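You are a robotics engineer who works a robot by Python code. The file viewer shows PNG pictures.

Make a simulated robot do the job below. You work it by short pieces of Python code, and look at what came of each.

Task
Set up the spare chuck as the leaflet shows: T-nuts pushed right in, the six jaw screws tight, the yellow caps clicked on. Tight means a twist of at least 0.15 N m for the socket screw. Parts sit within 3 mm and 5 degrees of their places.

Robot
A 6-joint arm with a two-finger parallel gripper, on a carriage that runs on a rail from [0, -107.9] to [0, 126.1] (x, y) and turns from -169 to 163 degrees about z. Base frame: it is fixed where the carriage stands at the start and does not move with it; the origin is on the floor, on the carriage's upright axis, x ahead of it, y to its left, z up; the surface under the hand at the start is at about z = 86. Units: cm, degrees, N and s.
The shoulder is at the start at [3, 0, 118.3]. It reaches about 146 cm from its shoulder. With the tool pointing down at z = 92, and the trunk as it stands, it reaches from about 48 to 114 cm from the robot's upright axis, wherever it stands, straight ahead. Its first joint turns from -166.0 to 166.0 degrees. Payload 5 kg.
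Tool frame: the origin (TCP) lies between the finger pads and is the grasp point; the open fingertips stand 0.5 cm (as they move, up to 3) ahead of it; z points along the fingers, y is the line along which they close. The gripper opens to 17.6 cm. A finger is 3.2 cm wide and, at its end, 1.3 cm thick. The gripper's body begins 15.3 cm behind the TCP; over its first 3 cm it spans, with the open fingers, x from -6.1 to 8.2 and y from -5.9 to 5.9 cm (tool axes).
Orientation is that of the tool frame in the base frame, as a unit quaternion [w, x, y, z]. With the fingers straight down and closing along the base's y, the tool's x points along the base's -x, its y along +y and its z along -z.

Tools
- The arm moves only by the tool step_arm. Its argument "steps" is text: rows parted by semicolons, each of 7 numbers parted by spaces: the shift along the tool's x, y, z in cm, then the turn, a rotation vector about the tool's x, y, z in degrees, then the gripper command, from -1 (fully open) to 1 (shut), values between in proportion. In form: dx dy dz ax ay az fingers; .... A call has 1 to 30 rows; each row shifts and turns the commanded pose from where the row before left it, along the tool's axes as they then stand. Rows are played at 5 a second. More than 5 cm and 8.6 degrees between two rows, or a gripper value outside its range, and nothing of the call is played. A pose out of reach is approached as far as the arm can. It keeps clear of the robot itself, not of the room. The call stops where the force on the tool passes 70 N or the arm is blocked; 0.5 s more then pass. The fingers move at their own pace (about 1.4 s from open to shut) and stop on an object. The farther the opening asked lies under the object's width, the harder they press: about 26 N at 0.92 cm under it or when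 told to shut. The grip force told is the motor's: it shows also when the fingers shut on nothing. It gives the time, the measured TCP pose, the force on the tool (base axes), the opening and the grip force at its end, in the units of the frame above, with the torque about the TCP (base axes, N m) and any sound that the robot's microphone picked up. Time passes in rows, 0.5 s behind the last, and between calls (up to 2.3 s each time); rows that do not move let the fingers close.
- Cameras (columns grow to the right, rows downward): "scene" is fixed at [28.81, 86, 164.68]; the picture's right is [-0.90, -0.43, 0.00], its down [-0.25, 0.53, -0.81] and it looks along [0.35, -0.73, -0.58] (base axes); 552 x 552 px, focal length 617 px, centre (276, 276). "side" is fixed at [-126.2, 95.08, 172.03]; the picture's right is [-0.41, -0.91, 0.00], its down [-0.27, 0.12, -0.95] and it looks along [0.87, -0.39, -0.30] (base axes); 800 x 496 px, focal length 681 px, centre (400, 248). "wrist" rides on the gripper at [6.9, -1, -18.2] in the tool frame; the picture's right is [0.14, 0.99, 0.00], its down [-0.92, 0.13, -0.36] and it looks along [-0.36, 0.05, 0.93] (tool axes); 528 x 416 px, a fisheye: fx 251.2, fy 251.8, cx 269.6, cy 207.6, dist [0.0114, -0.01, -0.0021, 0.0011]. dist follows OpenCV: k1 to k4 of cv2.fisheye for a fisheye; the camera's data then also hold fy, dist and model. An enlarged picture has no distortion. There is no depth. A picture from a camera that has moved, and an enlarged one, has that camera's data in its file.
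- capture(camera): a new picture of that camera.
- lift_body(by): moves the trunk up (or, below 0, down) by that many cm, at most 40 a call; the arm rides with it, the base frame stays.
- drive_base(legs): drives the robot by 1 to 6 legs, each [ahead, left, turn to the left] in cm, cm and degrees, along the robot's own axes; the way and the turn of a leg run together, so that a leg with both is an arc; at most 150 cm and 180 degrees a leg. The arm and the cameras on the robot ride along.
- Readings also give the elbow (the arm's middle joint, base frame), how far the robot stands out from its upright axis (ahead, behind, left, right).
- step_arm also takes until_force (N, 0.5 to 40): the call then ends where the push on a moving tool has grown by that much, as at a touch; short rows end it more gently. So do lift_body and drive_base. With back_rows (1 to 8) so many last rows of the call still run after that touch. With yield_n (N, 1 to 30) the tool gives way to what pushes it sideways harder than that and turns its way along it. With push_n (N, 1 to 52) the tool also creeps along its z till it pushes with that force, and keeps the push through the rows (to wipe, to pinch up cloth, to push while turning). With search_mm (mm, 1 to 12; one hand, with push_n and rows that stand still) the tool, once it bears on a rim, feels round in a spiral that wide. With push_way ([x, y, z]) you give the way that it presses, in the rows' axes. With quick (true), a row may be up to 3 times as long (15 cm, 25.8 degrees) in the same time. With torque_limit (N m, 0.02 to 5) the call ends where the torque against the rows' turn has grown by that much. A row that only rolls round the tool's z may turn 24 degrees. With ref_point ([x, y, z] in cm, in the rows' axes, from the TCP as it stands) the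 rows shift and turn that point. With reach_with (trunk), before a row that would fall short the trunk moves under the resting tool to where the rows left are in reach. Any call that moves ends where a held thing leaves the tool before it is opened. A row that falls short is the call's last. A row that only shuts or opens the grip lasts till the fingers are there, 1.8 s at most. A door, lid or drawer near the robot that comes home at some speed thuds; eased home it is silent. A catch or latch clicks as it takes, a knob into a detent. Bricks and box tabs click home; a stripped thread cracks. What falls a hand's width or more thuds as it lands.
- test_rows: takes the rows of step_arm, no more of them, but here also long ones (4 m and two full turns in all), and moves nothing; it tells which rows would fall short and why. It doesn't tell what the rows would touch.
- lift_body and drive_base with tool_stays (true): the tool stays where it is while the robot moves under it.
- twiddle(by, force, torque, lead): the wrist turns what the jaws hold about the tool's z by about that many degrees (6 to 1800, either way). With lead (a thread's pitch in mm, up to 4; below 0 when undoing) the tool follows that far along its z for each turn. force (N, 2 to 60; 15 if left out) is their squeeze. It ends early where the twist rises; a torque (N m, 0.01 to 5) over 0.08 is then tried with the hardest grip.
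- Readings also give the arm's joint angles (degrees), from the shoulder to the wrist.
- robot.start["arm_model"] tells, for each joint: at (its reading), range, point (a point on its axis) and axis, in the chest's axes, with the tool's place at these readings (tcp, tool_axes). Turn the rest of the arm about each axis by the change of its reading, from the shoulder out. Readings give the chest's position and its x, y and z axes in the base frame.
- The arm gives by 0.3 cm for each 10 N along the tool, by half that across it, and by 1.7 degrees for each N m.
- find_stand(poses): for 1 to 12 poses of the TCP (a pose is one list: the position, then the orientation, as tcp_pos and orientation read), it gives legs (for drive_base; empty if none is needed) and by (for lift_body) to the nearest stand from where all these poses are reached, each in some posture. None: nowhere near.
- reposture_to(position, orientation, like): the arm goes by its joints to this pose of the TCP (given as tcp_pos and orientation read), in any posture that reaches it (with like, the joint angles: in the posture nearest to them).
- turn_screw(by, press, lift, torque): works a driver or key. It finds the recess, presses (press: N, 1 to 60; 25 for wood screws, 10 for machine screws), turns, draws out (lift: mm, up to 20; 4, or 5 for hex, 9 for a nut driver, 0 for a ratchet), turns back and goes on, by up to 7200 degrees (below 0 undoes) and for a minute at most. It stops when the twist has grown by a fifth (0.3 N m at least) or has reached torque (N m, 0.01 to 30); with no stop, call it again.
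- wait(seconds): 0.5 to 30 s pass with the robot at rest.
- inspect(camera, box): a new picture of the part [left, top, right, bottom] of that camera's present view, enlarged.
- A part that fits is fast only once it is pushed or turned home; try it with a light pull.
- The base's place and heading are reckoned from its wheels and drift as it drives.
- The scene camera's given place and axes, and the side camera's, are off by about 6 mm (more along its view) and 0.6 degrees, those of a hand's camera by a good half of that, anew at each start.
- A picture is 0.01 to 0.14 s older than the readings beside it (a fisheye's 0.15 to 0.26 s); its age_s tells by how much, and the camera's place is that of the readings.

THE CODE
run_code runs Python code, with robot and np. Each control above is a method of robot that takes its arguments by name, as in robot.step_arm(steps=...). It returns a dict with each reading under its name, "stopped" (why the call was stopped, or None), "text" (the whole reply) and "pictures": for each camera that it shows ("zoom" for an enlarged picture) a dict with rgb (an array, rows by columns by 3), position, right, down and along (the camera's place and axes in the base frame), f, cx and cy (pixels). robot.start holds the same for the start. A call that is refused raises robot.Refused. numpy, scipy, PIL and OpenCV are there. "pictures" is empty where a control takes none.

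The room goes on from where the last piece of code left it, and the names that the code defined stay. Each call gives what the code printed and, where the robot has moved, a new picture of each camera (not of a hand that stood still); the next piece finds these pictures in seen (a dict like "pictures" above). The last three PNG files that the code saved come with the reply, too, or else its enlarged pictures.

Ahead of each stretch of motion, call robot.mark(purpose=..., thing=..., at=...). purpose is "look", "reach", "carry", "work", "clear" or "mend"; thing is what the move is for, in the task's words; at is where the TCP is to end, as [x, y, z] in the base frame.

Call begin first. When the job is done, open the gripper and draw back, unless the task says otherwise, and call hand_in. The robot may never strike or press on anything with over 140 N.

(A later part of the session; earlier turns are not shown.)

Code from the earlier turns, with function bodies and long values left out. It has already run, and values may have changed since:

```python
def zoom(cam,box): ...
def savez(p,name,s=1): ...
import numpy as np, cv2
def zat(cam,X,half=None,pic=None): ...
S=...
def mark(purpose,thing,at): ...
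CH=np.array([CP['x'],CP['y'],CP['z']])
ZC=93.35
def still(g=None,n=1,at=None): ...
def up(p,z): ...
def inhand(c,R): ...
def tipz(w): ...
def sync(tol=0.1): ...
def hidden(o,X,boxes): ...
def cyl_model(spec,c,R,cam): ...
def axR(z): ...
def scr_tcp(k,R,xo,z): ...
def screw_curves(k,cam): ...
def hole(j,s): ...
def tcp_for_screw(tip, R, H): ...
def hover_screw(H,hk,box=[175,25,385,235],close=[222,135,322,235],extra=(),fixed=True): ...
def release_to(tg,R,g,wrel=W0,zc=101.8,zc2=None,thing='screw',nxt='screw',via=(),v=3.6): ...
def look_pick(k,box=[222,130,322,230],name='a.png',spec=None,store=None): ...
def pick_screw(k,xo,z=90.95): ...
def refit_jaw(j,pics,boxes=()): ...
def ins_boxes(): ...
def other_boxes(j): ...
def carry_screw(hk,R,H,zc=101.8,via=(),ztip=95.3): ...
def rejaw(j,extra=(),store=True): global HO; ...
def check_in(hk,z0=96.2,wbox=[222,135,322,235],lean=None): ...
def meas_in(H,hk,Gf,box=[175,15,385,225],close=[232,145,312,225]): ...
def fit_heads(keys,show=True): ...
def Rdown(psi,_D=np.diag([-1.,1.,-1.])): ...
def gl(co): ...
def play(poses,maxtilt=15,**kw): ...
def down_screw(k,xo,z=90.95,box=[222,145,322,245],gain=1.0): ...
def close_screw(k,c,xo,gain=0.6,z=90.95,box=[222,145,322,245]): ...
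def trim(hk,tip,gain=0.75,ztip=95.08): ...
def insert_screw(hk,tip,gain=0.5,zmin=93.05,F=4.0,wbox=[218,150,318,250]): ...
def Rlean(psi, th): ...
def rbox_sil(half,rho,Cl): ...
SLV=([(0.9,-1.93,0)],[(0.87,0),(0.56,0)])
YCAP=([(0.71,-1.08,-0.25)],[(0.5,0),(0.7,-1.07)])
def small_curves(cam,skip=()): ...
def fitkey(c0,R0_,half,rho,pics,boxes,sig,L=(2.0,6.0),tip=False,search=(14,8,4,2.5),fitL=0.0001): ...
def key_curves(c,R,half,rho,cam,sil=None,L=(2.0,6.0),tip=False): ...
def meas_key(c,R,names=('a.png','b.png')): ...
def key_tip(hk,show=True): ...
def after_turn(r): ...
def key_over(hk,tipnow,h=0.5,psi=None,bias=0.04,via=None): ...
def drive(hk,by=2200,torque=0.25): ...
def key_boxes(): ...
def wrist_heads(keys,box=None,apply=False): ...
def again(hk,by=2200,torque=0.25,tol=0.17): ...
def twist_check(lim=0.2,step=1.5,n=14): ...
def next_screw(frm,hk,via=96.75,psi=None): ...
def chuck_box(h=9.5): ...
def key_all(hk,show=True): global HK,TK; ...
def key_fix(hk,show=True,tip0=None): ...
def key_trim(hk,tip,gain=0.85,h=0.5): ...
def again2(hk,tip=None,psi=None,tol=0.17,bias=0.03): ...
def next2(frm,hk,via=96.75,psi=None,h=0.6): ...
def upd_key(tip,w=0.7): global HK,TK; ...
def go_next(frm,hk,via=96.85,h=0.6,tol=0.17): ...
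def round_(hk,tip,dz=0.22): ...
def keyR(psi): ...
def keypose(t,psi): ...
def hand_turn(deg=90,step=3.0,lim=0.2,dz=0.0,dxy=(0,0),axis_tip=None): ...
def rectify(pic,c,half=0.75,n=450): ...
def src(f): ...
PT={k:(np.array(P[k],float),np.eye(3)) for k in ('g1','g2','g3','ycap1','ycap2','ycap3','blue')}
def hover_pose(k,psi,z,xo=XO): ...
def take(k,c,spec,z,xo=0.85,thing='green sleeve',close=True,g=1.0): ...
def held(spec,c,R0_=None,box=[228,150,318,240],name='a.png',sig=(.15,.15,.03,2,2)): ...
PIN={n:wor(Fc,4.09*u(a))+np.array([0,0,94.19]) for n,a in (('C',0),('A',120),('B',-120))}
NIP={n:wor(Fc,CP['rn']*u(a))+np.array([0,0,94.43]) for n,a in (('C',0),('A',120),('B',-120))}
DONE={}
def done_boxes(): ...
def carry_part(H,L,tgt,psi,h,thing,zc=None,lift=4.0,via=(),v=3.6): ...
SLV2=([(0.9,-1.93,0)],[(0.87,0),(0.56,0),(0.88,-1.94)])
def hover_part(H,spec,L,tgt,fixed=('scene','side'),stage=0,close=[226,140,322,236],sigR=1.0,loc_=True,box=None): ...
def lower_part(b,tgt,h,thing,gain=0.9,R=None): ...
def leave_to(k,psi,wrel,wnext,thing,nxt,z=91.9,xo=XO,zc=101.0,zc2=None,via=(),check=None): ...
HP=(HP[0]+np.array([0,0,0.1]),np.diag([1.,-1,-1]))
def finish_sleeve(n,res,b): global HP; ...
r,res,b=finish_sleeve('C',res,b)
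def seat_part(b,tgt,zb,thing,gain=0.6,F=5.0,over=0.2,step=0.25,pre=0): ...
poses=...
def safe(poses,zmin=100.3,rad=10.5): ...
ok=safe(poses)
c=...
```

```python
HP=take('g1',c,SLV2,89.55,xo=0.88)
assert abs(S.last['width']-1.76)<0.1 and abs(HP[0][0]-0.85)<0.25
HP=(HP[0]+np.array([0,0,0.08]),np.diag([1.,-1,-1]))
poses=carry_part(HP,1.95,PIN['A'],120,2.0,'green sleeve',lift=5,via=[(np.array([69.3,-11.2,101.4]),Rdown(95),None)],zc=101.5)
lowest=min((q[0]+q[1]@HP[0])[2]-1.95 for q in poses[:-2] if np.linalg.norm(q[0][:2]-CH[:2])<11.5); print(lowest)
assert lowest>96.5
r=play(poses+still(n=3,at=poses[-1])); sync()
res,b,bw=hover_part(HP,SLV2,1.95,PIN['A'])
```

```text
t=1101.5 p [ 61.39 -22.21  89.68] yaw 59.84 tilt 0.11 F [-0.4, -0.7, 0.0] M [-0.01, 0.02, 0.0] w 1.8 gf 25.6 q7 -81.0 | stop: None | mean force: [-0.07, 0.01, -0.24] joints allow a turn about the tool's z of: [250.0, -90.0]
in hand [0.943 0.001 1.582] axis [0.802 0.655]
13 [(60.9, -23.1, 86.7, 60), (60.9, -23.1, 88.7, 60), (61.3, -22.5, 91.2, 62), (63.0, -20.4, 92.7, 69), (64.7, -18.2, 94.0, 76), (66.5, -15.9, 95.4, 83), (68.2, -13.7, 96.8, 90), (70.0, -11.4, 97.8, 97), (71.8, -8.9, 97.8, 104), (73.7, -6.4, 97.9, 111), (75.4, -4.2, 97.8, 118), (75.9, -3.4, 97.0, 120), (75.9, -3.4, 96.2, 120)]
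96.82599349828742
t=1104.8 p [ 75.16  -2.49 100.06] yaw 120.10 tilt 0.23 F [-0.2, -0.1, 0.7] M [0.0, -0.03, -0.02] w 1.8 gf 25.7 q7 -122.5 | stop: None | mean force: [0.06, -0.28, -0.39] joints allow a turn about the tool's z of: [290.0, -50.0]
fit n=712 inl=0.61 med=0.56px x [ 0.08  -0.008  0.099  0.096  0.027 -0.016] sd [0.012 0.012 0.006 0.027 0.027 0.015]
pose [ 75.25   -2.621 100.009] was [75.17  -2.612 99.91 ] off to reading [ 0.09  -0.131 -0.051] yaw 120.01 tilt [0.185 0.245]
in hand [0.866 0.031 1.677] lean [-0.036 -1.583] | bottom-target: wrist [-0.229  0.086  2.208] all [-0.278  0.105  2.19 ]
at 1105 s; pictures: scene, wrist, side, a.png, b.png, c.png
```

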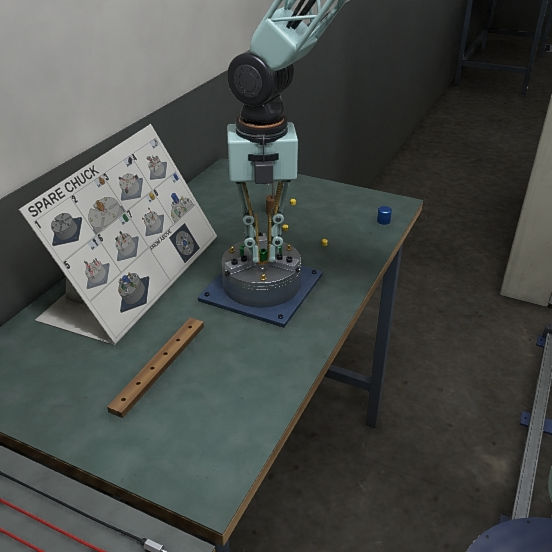

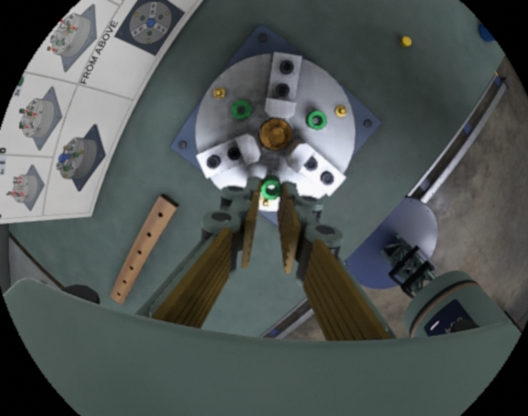

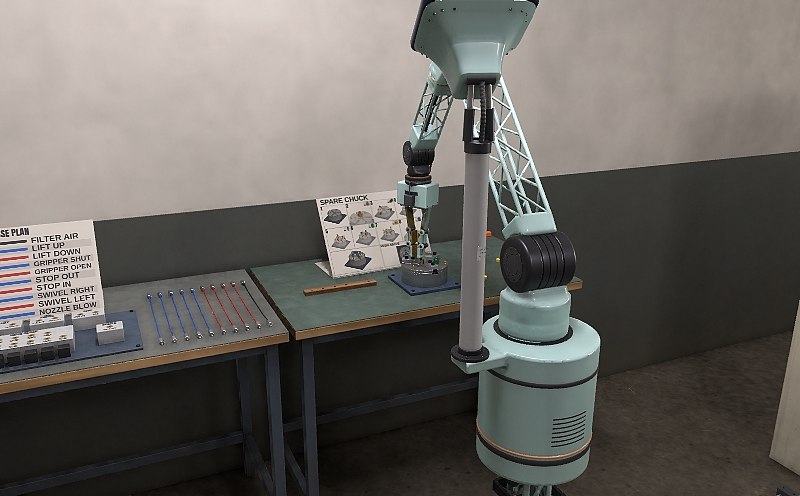

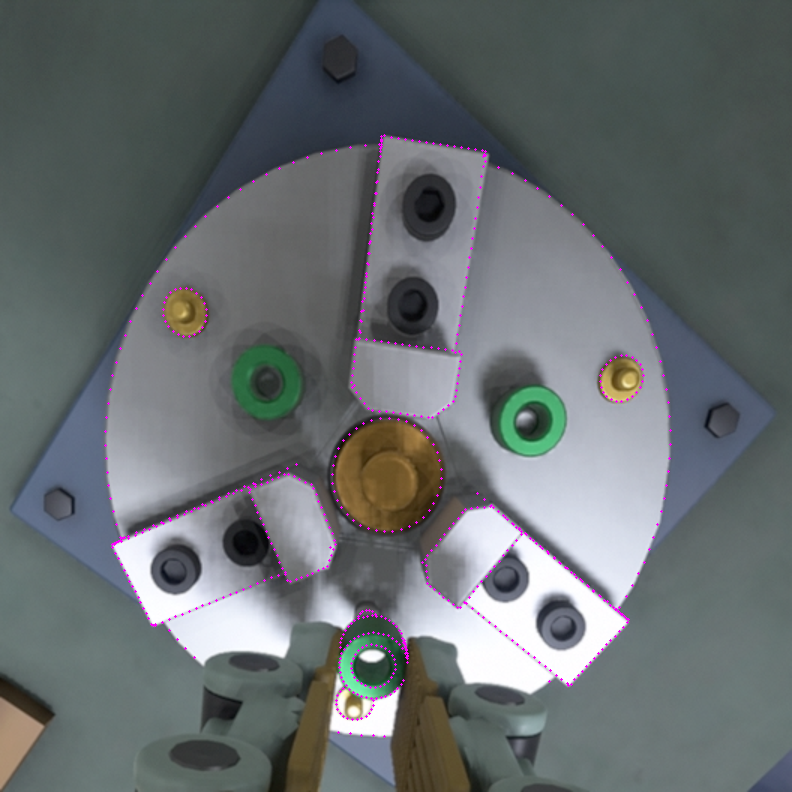

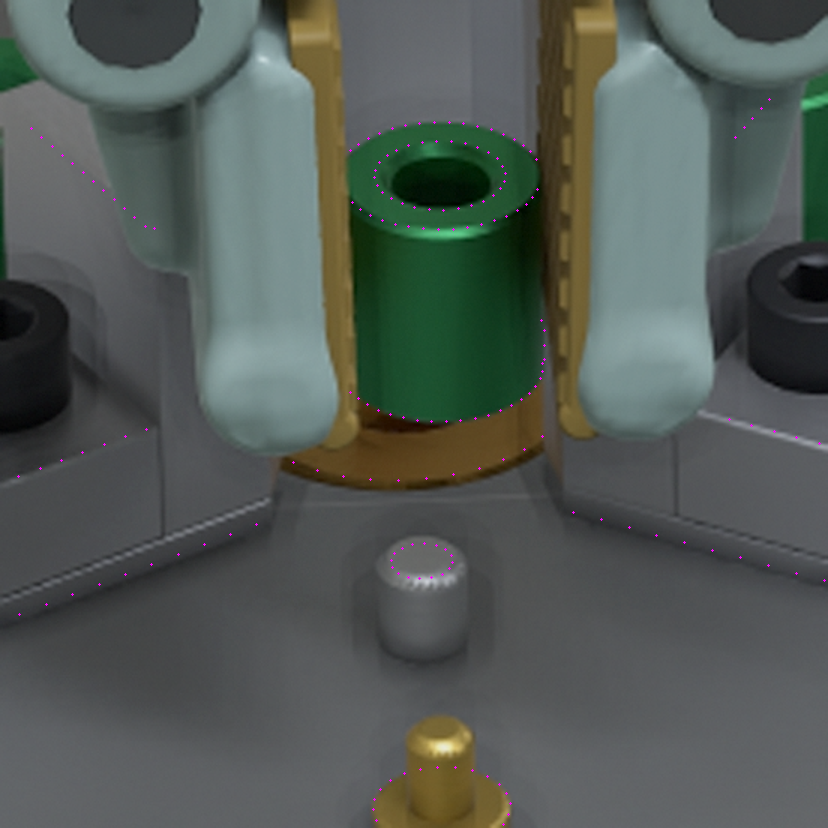

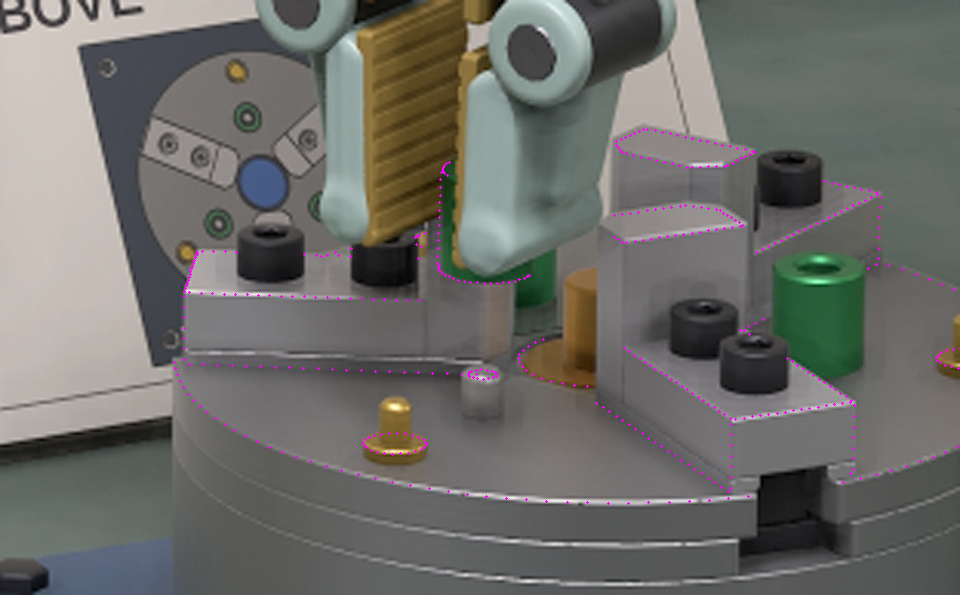

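```python
HP=(inhand(res[0],res[1])[0],HP[1]); n='A'
lower_part(b,PIN[n],0.45,'green sleeve',gain=0.75)
res,b,bw=hover_part(HP,SLV2,1.95,PIN[n])
e=np.linalg.norm((b-PIN[n])[:2])
if e<0.25 and b[2]-PIN[n][2]>0.15:
    r=seat_part(b,PIN[n],ZC,'green sleeve',gain=0.7,pre=int(e>0.12))
```

```text
t=1105.7 p [75.36 -2.65 98.52] yaw 120.10 tilt 0.23 F [-0.2, 0.1, -0.1] M [-0.05, -0.01, 0.0] w 1.8 gf 25.7 q7 -122.6 | stop: None | mean force: [0.18, -0.49, -0.86] joints allow a turn about the tool's z of: [290.0, -50.0]
fit n=725 inl=0.57 med=0.67px x [ 0.033 -0.153  0.014  0.067  0.127  0.018] sd [0.01  0.01  0.005 0.026 0.026 0.015]
pose [75.491 -2.852 98.282] was [75.459 -2.699 98.268] off to reading [ 0.131 -0.202 -0.238] yaw 120.01 tilt [0.246 0.217]
in hand [0.811 0.06  1.646] lean [-1.291  1.917] | bottom-target: wrist [-0.074 -0.196  0.46 ] all [-0.046 -0.213  0.497]
t=1107.4 p [75.58 -2.55 97.77] yaw 120.00 tilt 0.16 F [-2.1, 0.0, 2.4] M [-0.02, 0.07, 0.0] w 1.8 gf 24.8 q7 -122.3 | stop: stopped in row 6: the force on the tool changed by as much as was asked; the commanded pose now lies on the row's line, as far along as the tool got | joints allow a turn about the tool's z of: [290.0, -50.0] stopped in row 6: the force on the tool changed by as much as was asked; the commanded pose now lies on the row's line, as far along as the tool got
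  now at [75.523 -2.703 97.532]
down 0.75 bottom z 93.93662604195542
at 1107 s; pictures: scene, wrist, side, b.png, c.png, a.png
```

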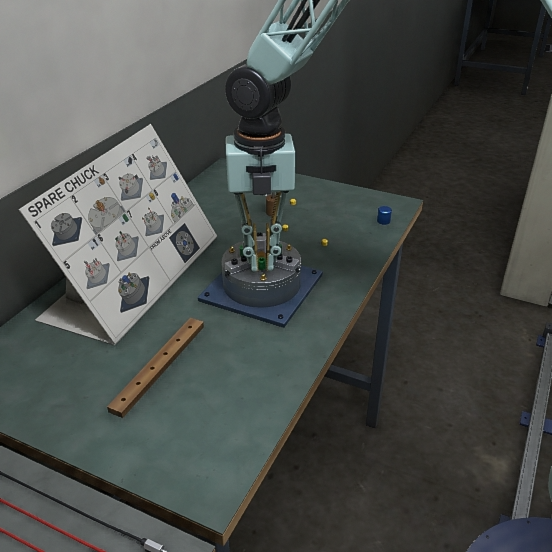

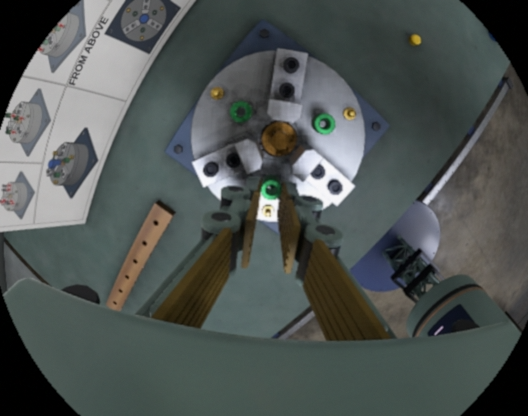

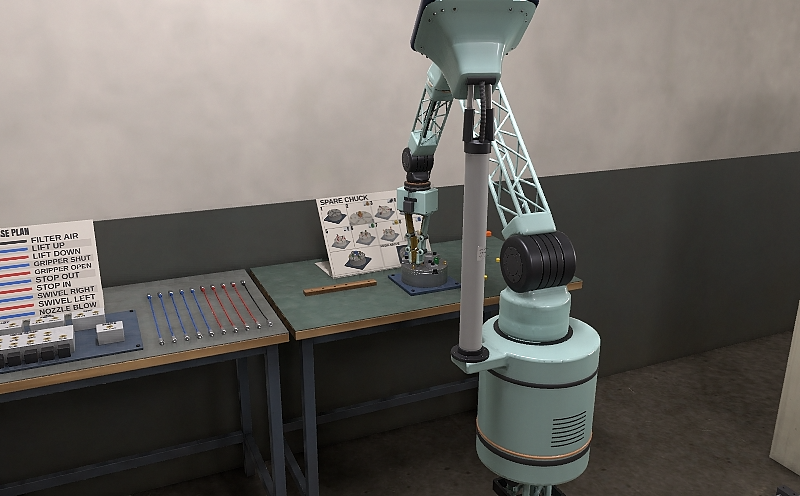

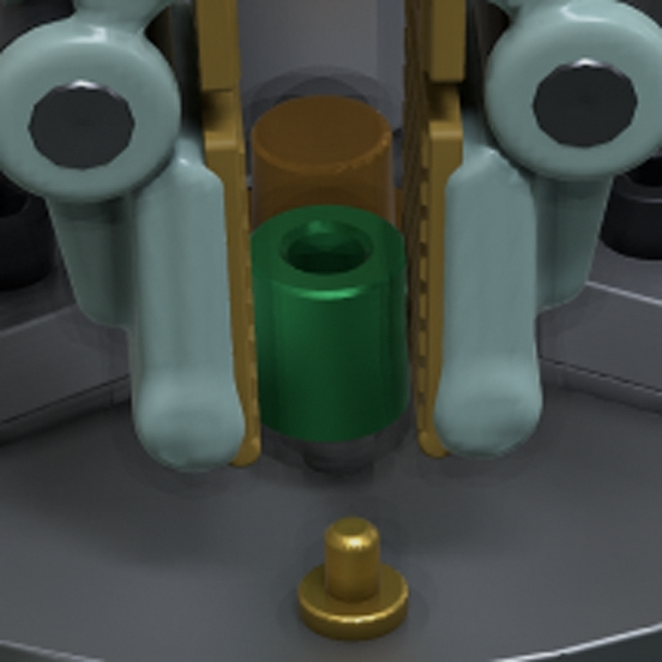

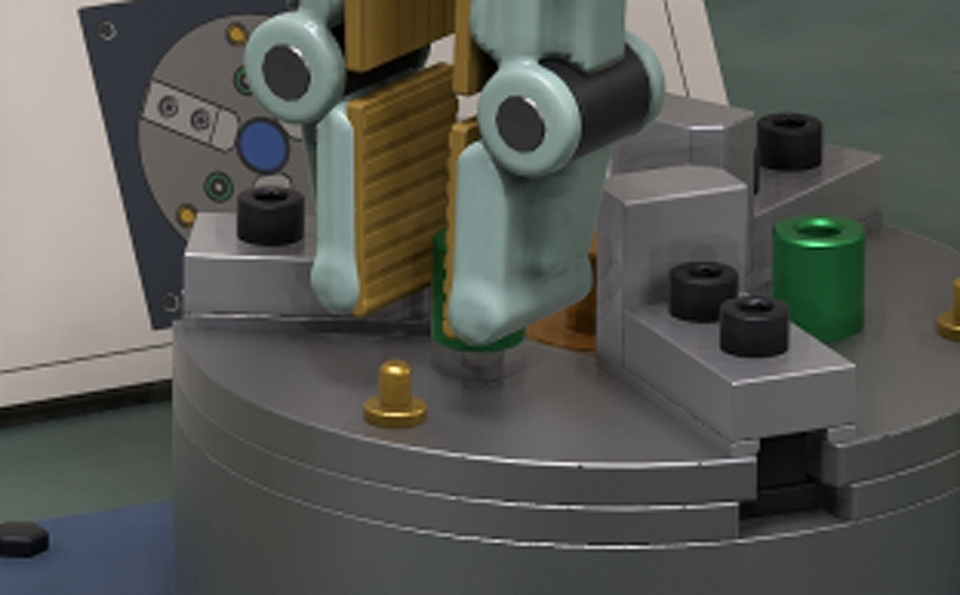

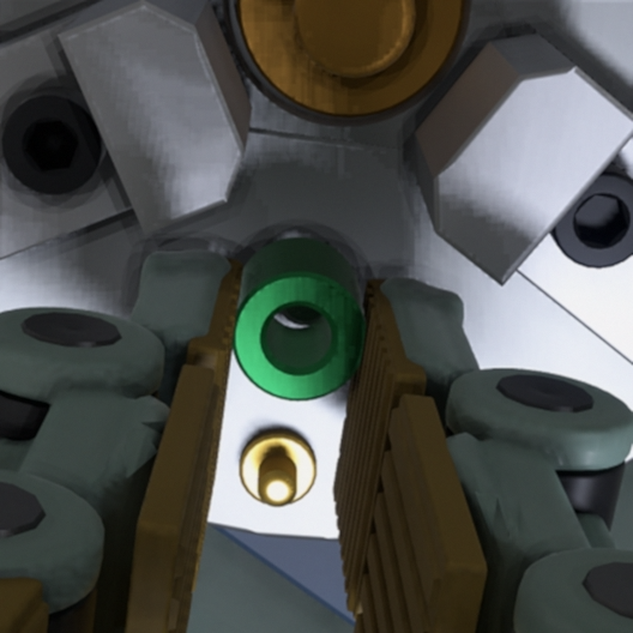

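```python
res,b,bw=hover_part(HP,SLV2,1.95,PIN[n],fixed=('scene','side'))
```

```text
fit n=722 inl=0.61 med=0.55px x [ 0.082  0.073  0.156  0.067  0.038 -0.012] sd [0.01  0.01  0.005 0.026 0.026 0.015]
pose [75.605 -2.629 97.776] was [75.523 -2.703 97.62 ] off to reading [ 0.025 -0.079  0.006] yaw 120.00 tilt [0.029 0.214]
in hand [0.832 0.044 1.663] lean [-1.764  0.315] | bottom-target: wrist [ 0.08   0.043 -0.044] all [ 0.103  0.054 -0.028]
at 1107 s; pictures: a.png, b.png, c.png
```

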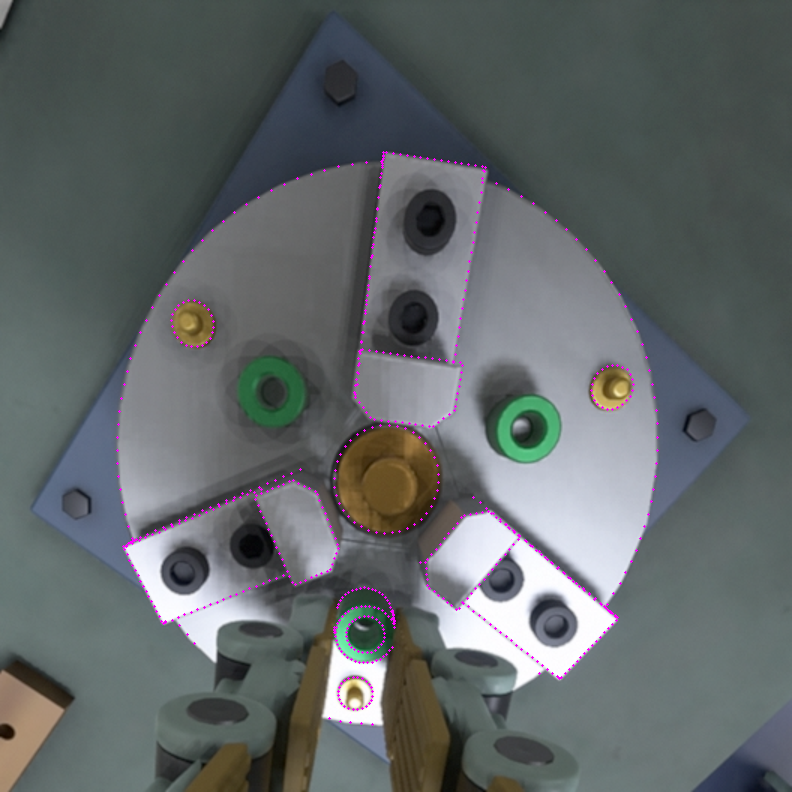

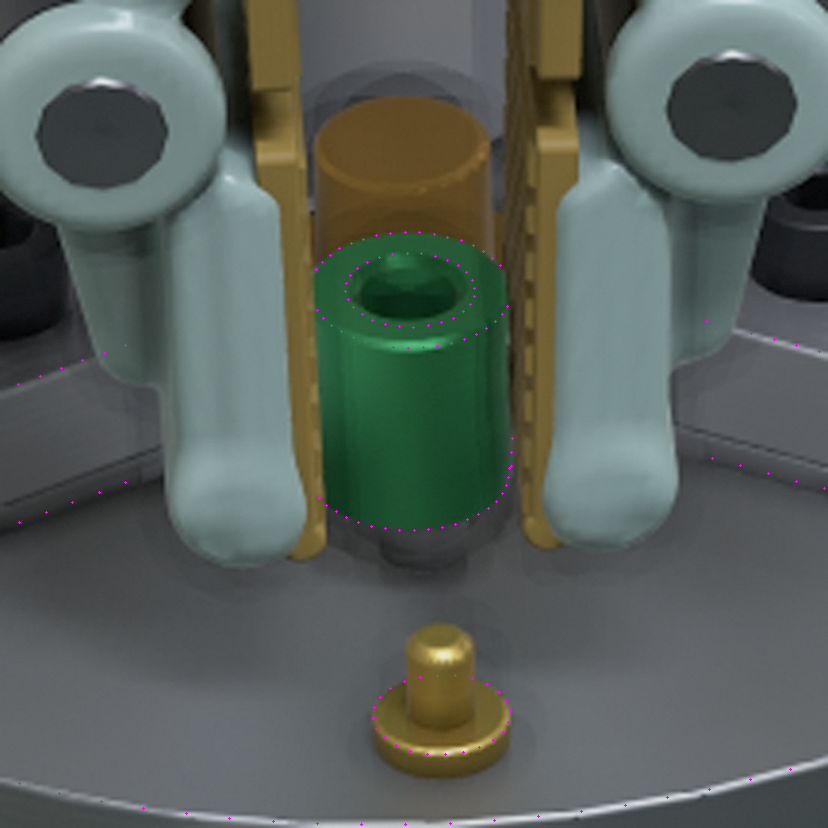

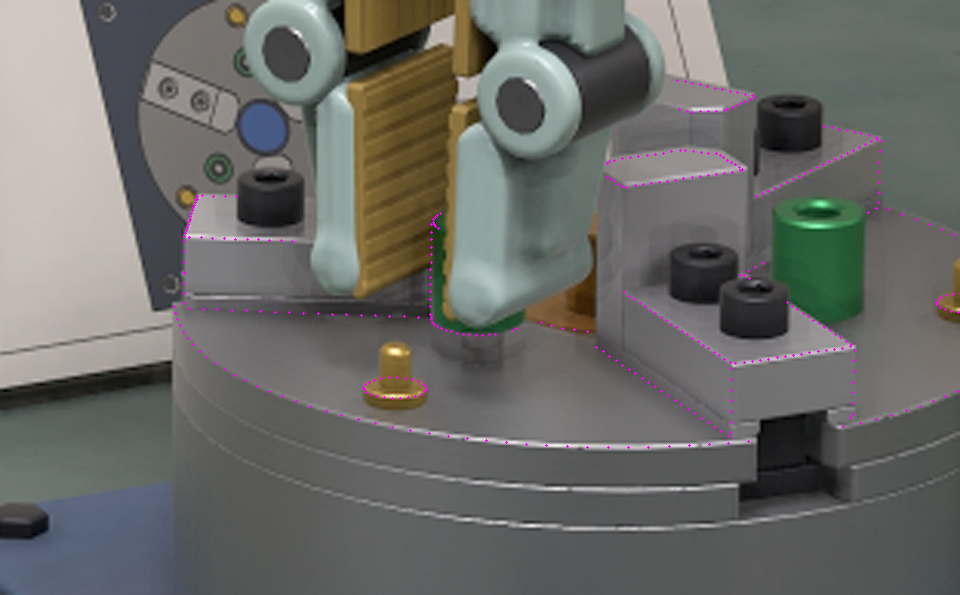

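```python
r=seat_part(b,PIN[n],ZC,'green sleeve',gain=1.0,pre=1,F=6,step=0.2)
```

```text
t=1109.4 p [75.57 -2.49 97.05] yaw 120.15 tilt 0.26 F [-0.9, 0.0, -0.2] M [0.05, 0.1, -0.01] w 1.8 gf 25.8 q7 -122.5 | stop: stopped in row 8: the force on the tool changed by as much as was asked; the commanded pose now lies on the row's line, as far along as the tool got | joints allow a turn about the tool's z of: [290.0, -50.0] stopped in row 8: the force on the tool changed by as much as was asked; the commanded pose now lies on the row's line, as far along as the tool got
  now at [75.502 -2.683 97.056]
down 0.7199999999999989 bottom z 93.44179058813512
at 1109 s; pictures: scene, wrist, side, b.png, c.png, a.png
```

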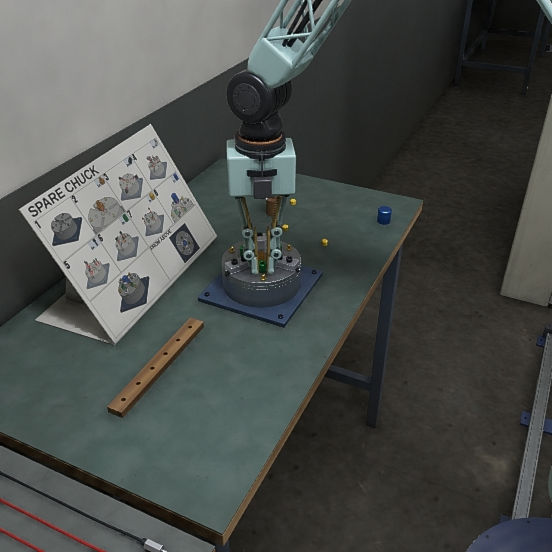

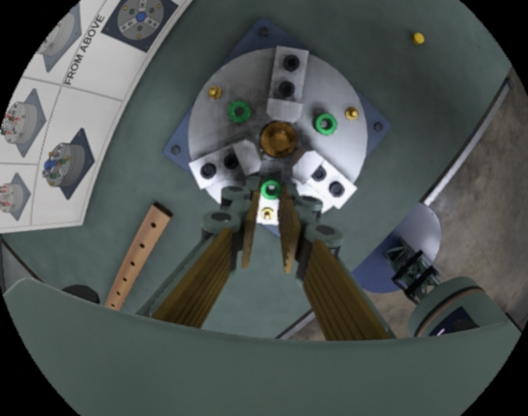

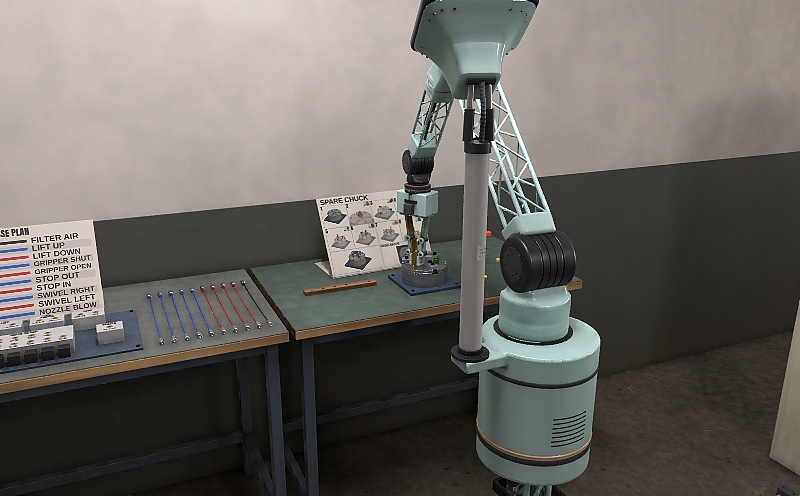

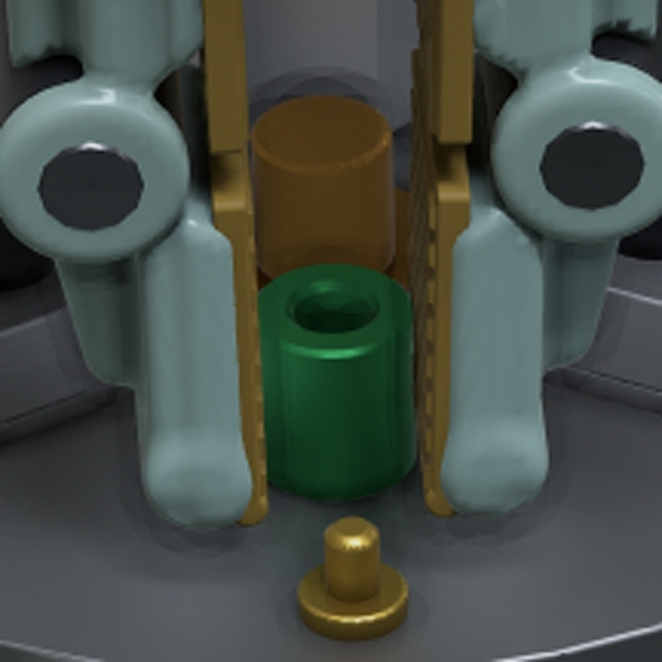

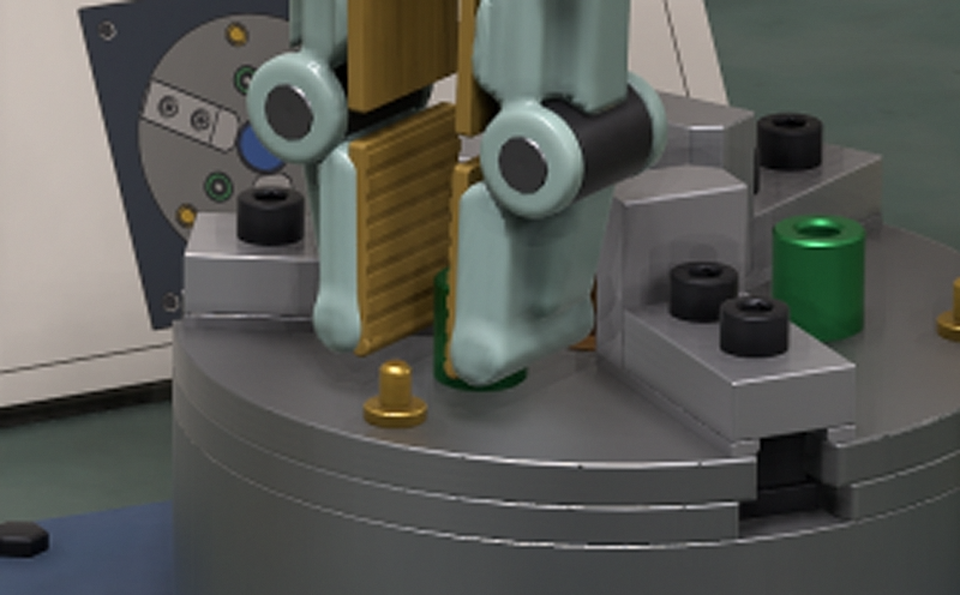

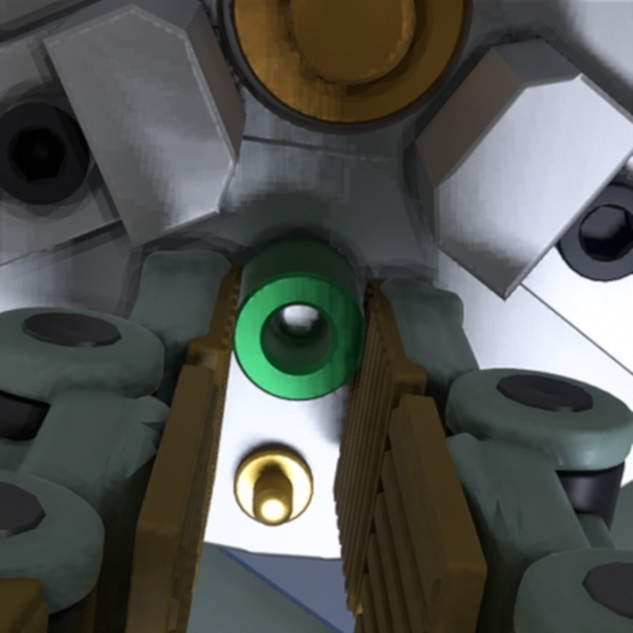

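```python
DONE['gA']=(SLV,up(PIN['A'][:2],95.3))
poses=leave_to('ycap1',120,2.35,2.5,'green sleeve','yellow cap',z=91.0,xo=0.6,zc=101.8,zc2=96.0,via=[(np.array([73.7,-16.0,101.0]),None,None)])
ok=safe(poses); print(ok)
if ok:
    r=play(poses+still(n=3,at=poses[-1])); sync()
    c=look_pick('ycap1',spec=YCAP,store=PT)
    savez(zat('scene',up(CH[:2],95),half=42),'c.png',1.5)
```

```text
t=1110.2 p [75.57 -2.49 97.05] yaw 120.15 tilt 0.26 F [0.0, 0.0, 1.6] M [0.01, 0.01, -0.02] w 2.37 gf 0.1 q7 -122.5 | stop: None | mean force: [-0.09, 0.01, 0.23] joints allow a turn about the tool's z of: [290.0, -50.0]
13 [(75.5, -2.7, 97.8, 120), (75.5, -2.7, 99.8, 120), (75.3, -3.9, 101.7, 120), (74.9, -7.3, 101.5, 120), (74.4, -10.8, 101.3, 120), (73.9, -14.3, 101.1, 120), (73.5, -17.6, 100.3, 120), (73.1, -20.9, 99.0, 120), (72.7, -24.1, 97.7, 120), (72.3, -27.3, 96.4, 120), (72.2, -28.3, 93.8, 120), (72.2, -28.3, 91.8, 120), (72.2, -28.3, 91.0, 120)]
True
t=1113.5 p [ 72.09 -28.    91.12] yaw 120.15 tilt 0.11 F [-0.1, -0.4, 0.4] M [-0.01, -0.03, 0.02] w 2.38 gf 0.1 q7 -141.8 | stop: None | mean force: [0.24, 0.19, -0.57] joints allow a turn about the tool's z of: [310.0, -30.0]
fit n=54 inl=0.57 med=0.63px x [-0.113  0.008 -0.001 -0.    -0.   ] sd [0.004 0.004 0.01  0.01  0.01 ]
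cyl at [ 72.412 -28.783  87.119] axis lean [-0.  0.]
in hand [0.704 0.046 3.881]
at 1114 s; pictures: scene, wrist, side, a.png, c.png
```

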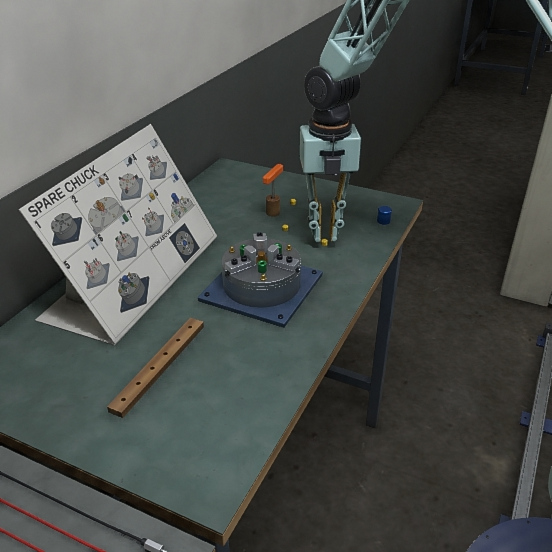

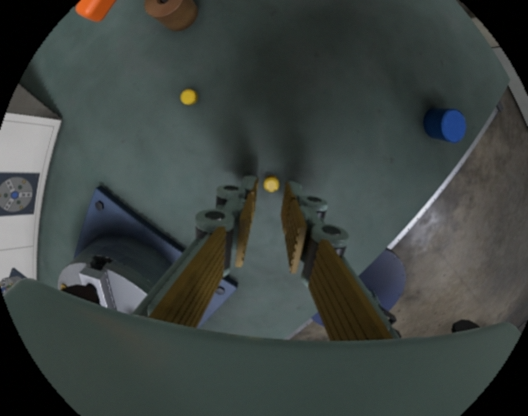

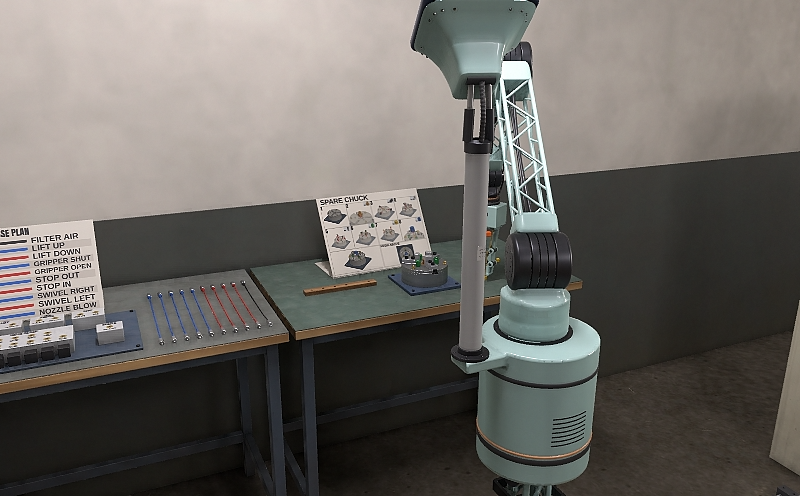

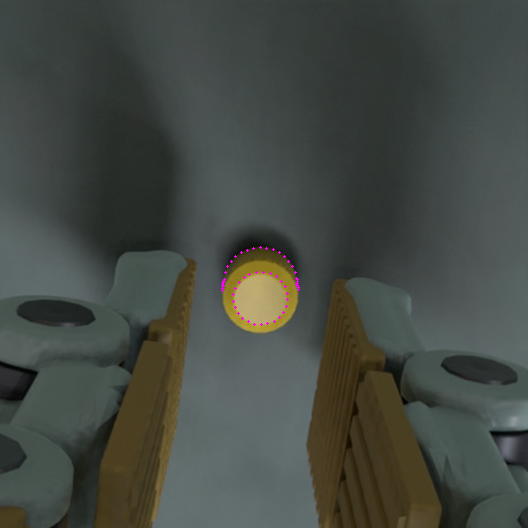

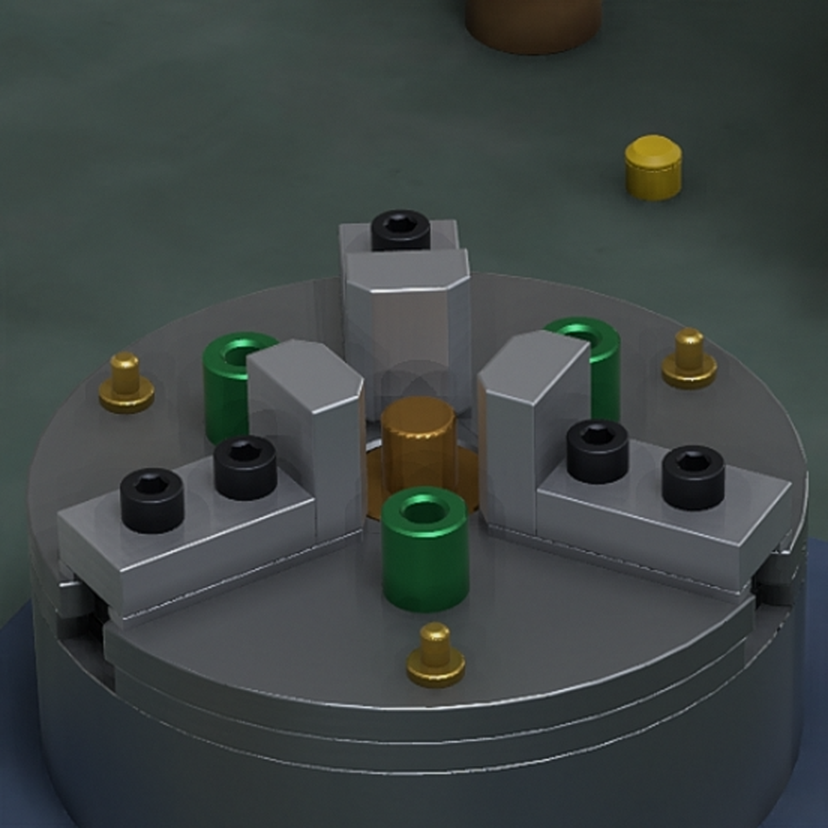

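```python
YC2=([(0.71,-1.08,-0.27)],[(0.5,0),(0.71,-0.25),(0.7,-1.07)])
HP=take('ycap1',c,YC2,88.95,xo=0.5,thing='yellow cap')
savez(zat('scene',up(c[:2],87),half=14),'b.png',1.5)
```

```text
t=1115.4 p [ 72.29 -28.51  88.98] yaw 120.15 tilt 0.11 F [0.1, 0.1, 0.2] M [0.0, -0.01, -0.04] w 1.42 gf 25.6 q7 -142.1 | stop: None | mean force: [0.11, -0.13, 0.24] joints allow a turn about the tool's z of: [310.0, -30.0]
in hand [0.269 0.013 1.828] axis [-3.092  0.549]
at 1115 s; pictures: scene, wrist, side, a.png, b.png
```

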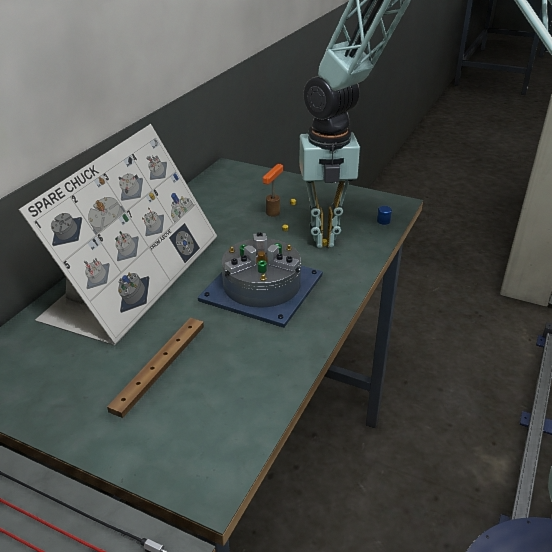

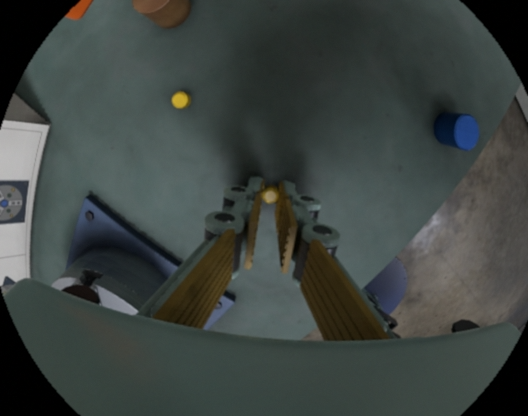

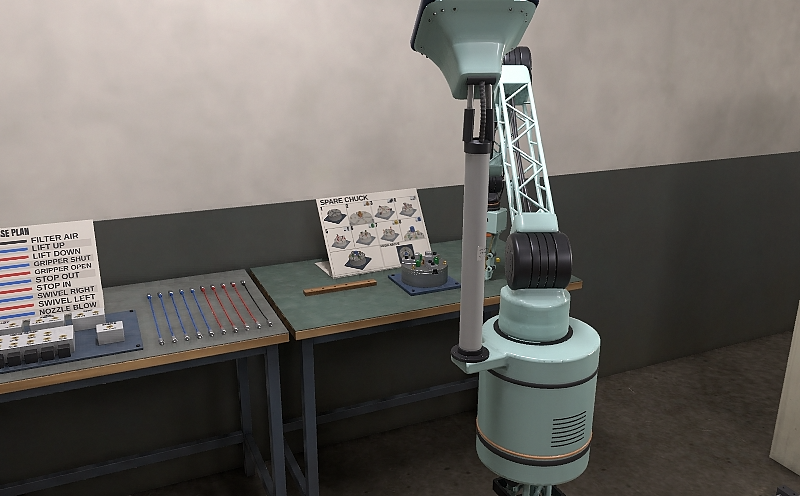

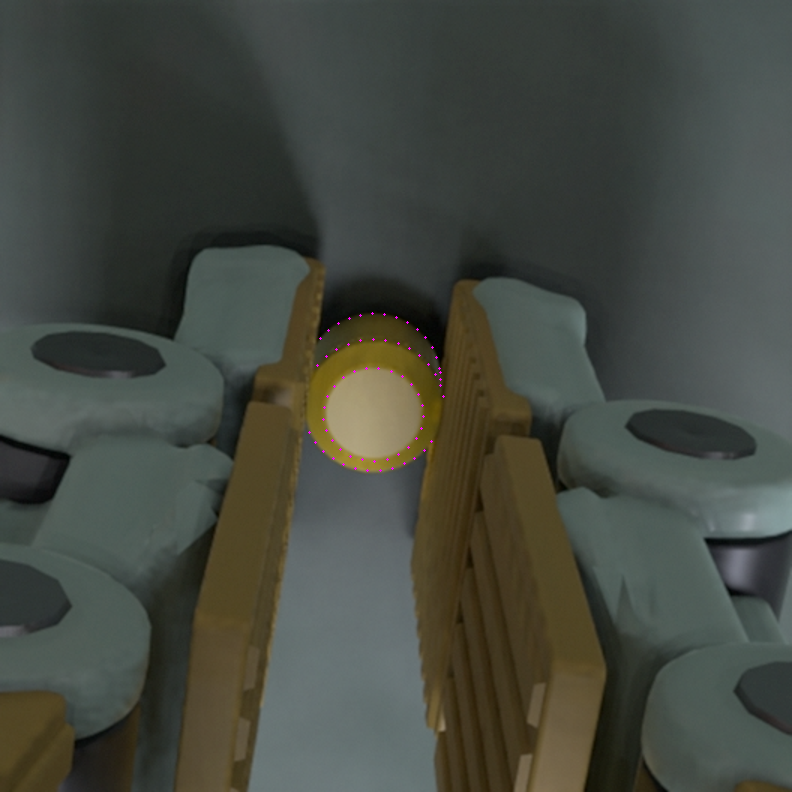

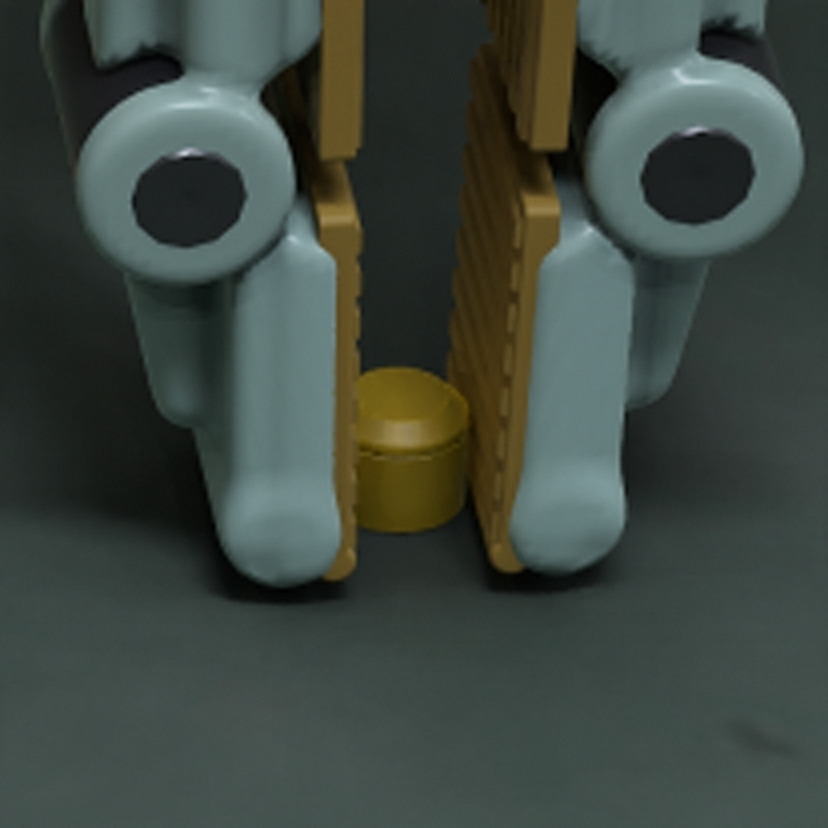

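```python
HP=(HP[0]+np.array([0,0,0.05]),np.diag([1.,-1,-1])); n='A'; LC=1.09
poses=carry_part(HP,LC,NIP[n],120,1.3,'yellow cap',lift=4.5,via=[(np.array([73.2,-16.5,100.9]),None,None)],zc=101.0)
lowest=min((q[0]+q[1]@HP[0])[2]-LC for q in poses[:-2] if np.linalg.norm(q[0][:2]-CH[:2])<10.5); print(lowest)
assert lowest>97.3
r=play(poses+still(n=3,at=poses[-1])); sync()
res,b,bw=hover_part(HP,YC2,LC,NIP[n])
```

```text
13 [(72.3, -28.8, 86.8, 120), (72.3, -28.8, 88.8, 120), (72.4, -27.5, 91.3, 120), (72.7, -24.5, 93.2, 120), (72.9, -21.5, 95.0, 120), (73.2, -18.5, 96.9, 120), (73.4, -15.2, 97.9, 120), (73.7, -11.7, 98.0, 120), (74.0, -8.1, 98.0, 120), (74.2, -4.6, 98.0, 120), (74.4, -1.6, 97.9, 120), (74.5, -0.9, 96.5, 120), (74.5, -0.9, 95.7, 120)]
97.8575605891618
t=1118.7 p [74.67 -0.48 98.84] yaw 120.15 tilt 0.11 F [0.0, -0.5, 0.1] M [0.02, 0.01, 0.01] w 1.42 gf 25.9 q7 -120.2 | stop: None | mean force: [0.22, -0.16, -0.27] joints allow a turn about the tool's z of: [290.0, -50.0]
fit n=619 inl=0.59 med=0.52px x [0.109 0.079 0.077 0.064 0.058 0.006] sd [0.012 0.013 0.006 0.031 0.03  0.016]
pose [74.689 -0.595 98.776] was [74.58  -0.674 98.698] off to reading [ 0.019 -0.115 -0.064] yaw 120.11 tilt [-0.035 -0.066]
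in hand [0.218 0.02  1.88 ] lean [-1.392  2.369] | bottom-target: wrist [0.329 0.085 1.372] all [0.324 0.073 1.377]
at 1119 s; pictures: scene, wrist, side, a.png, b.png, c.png
```

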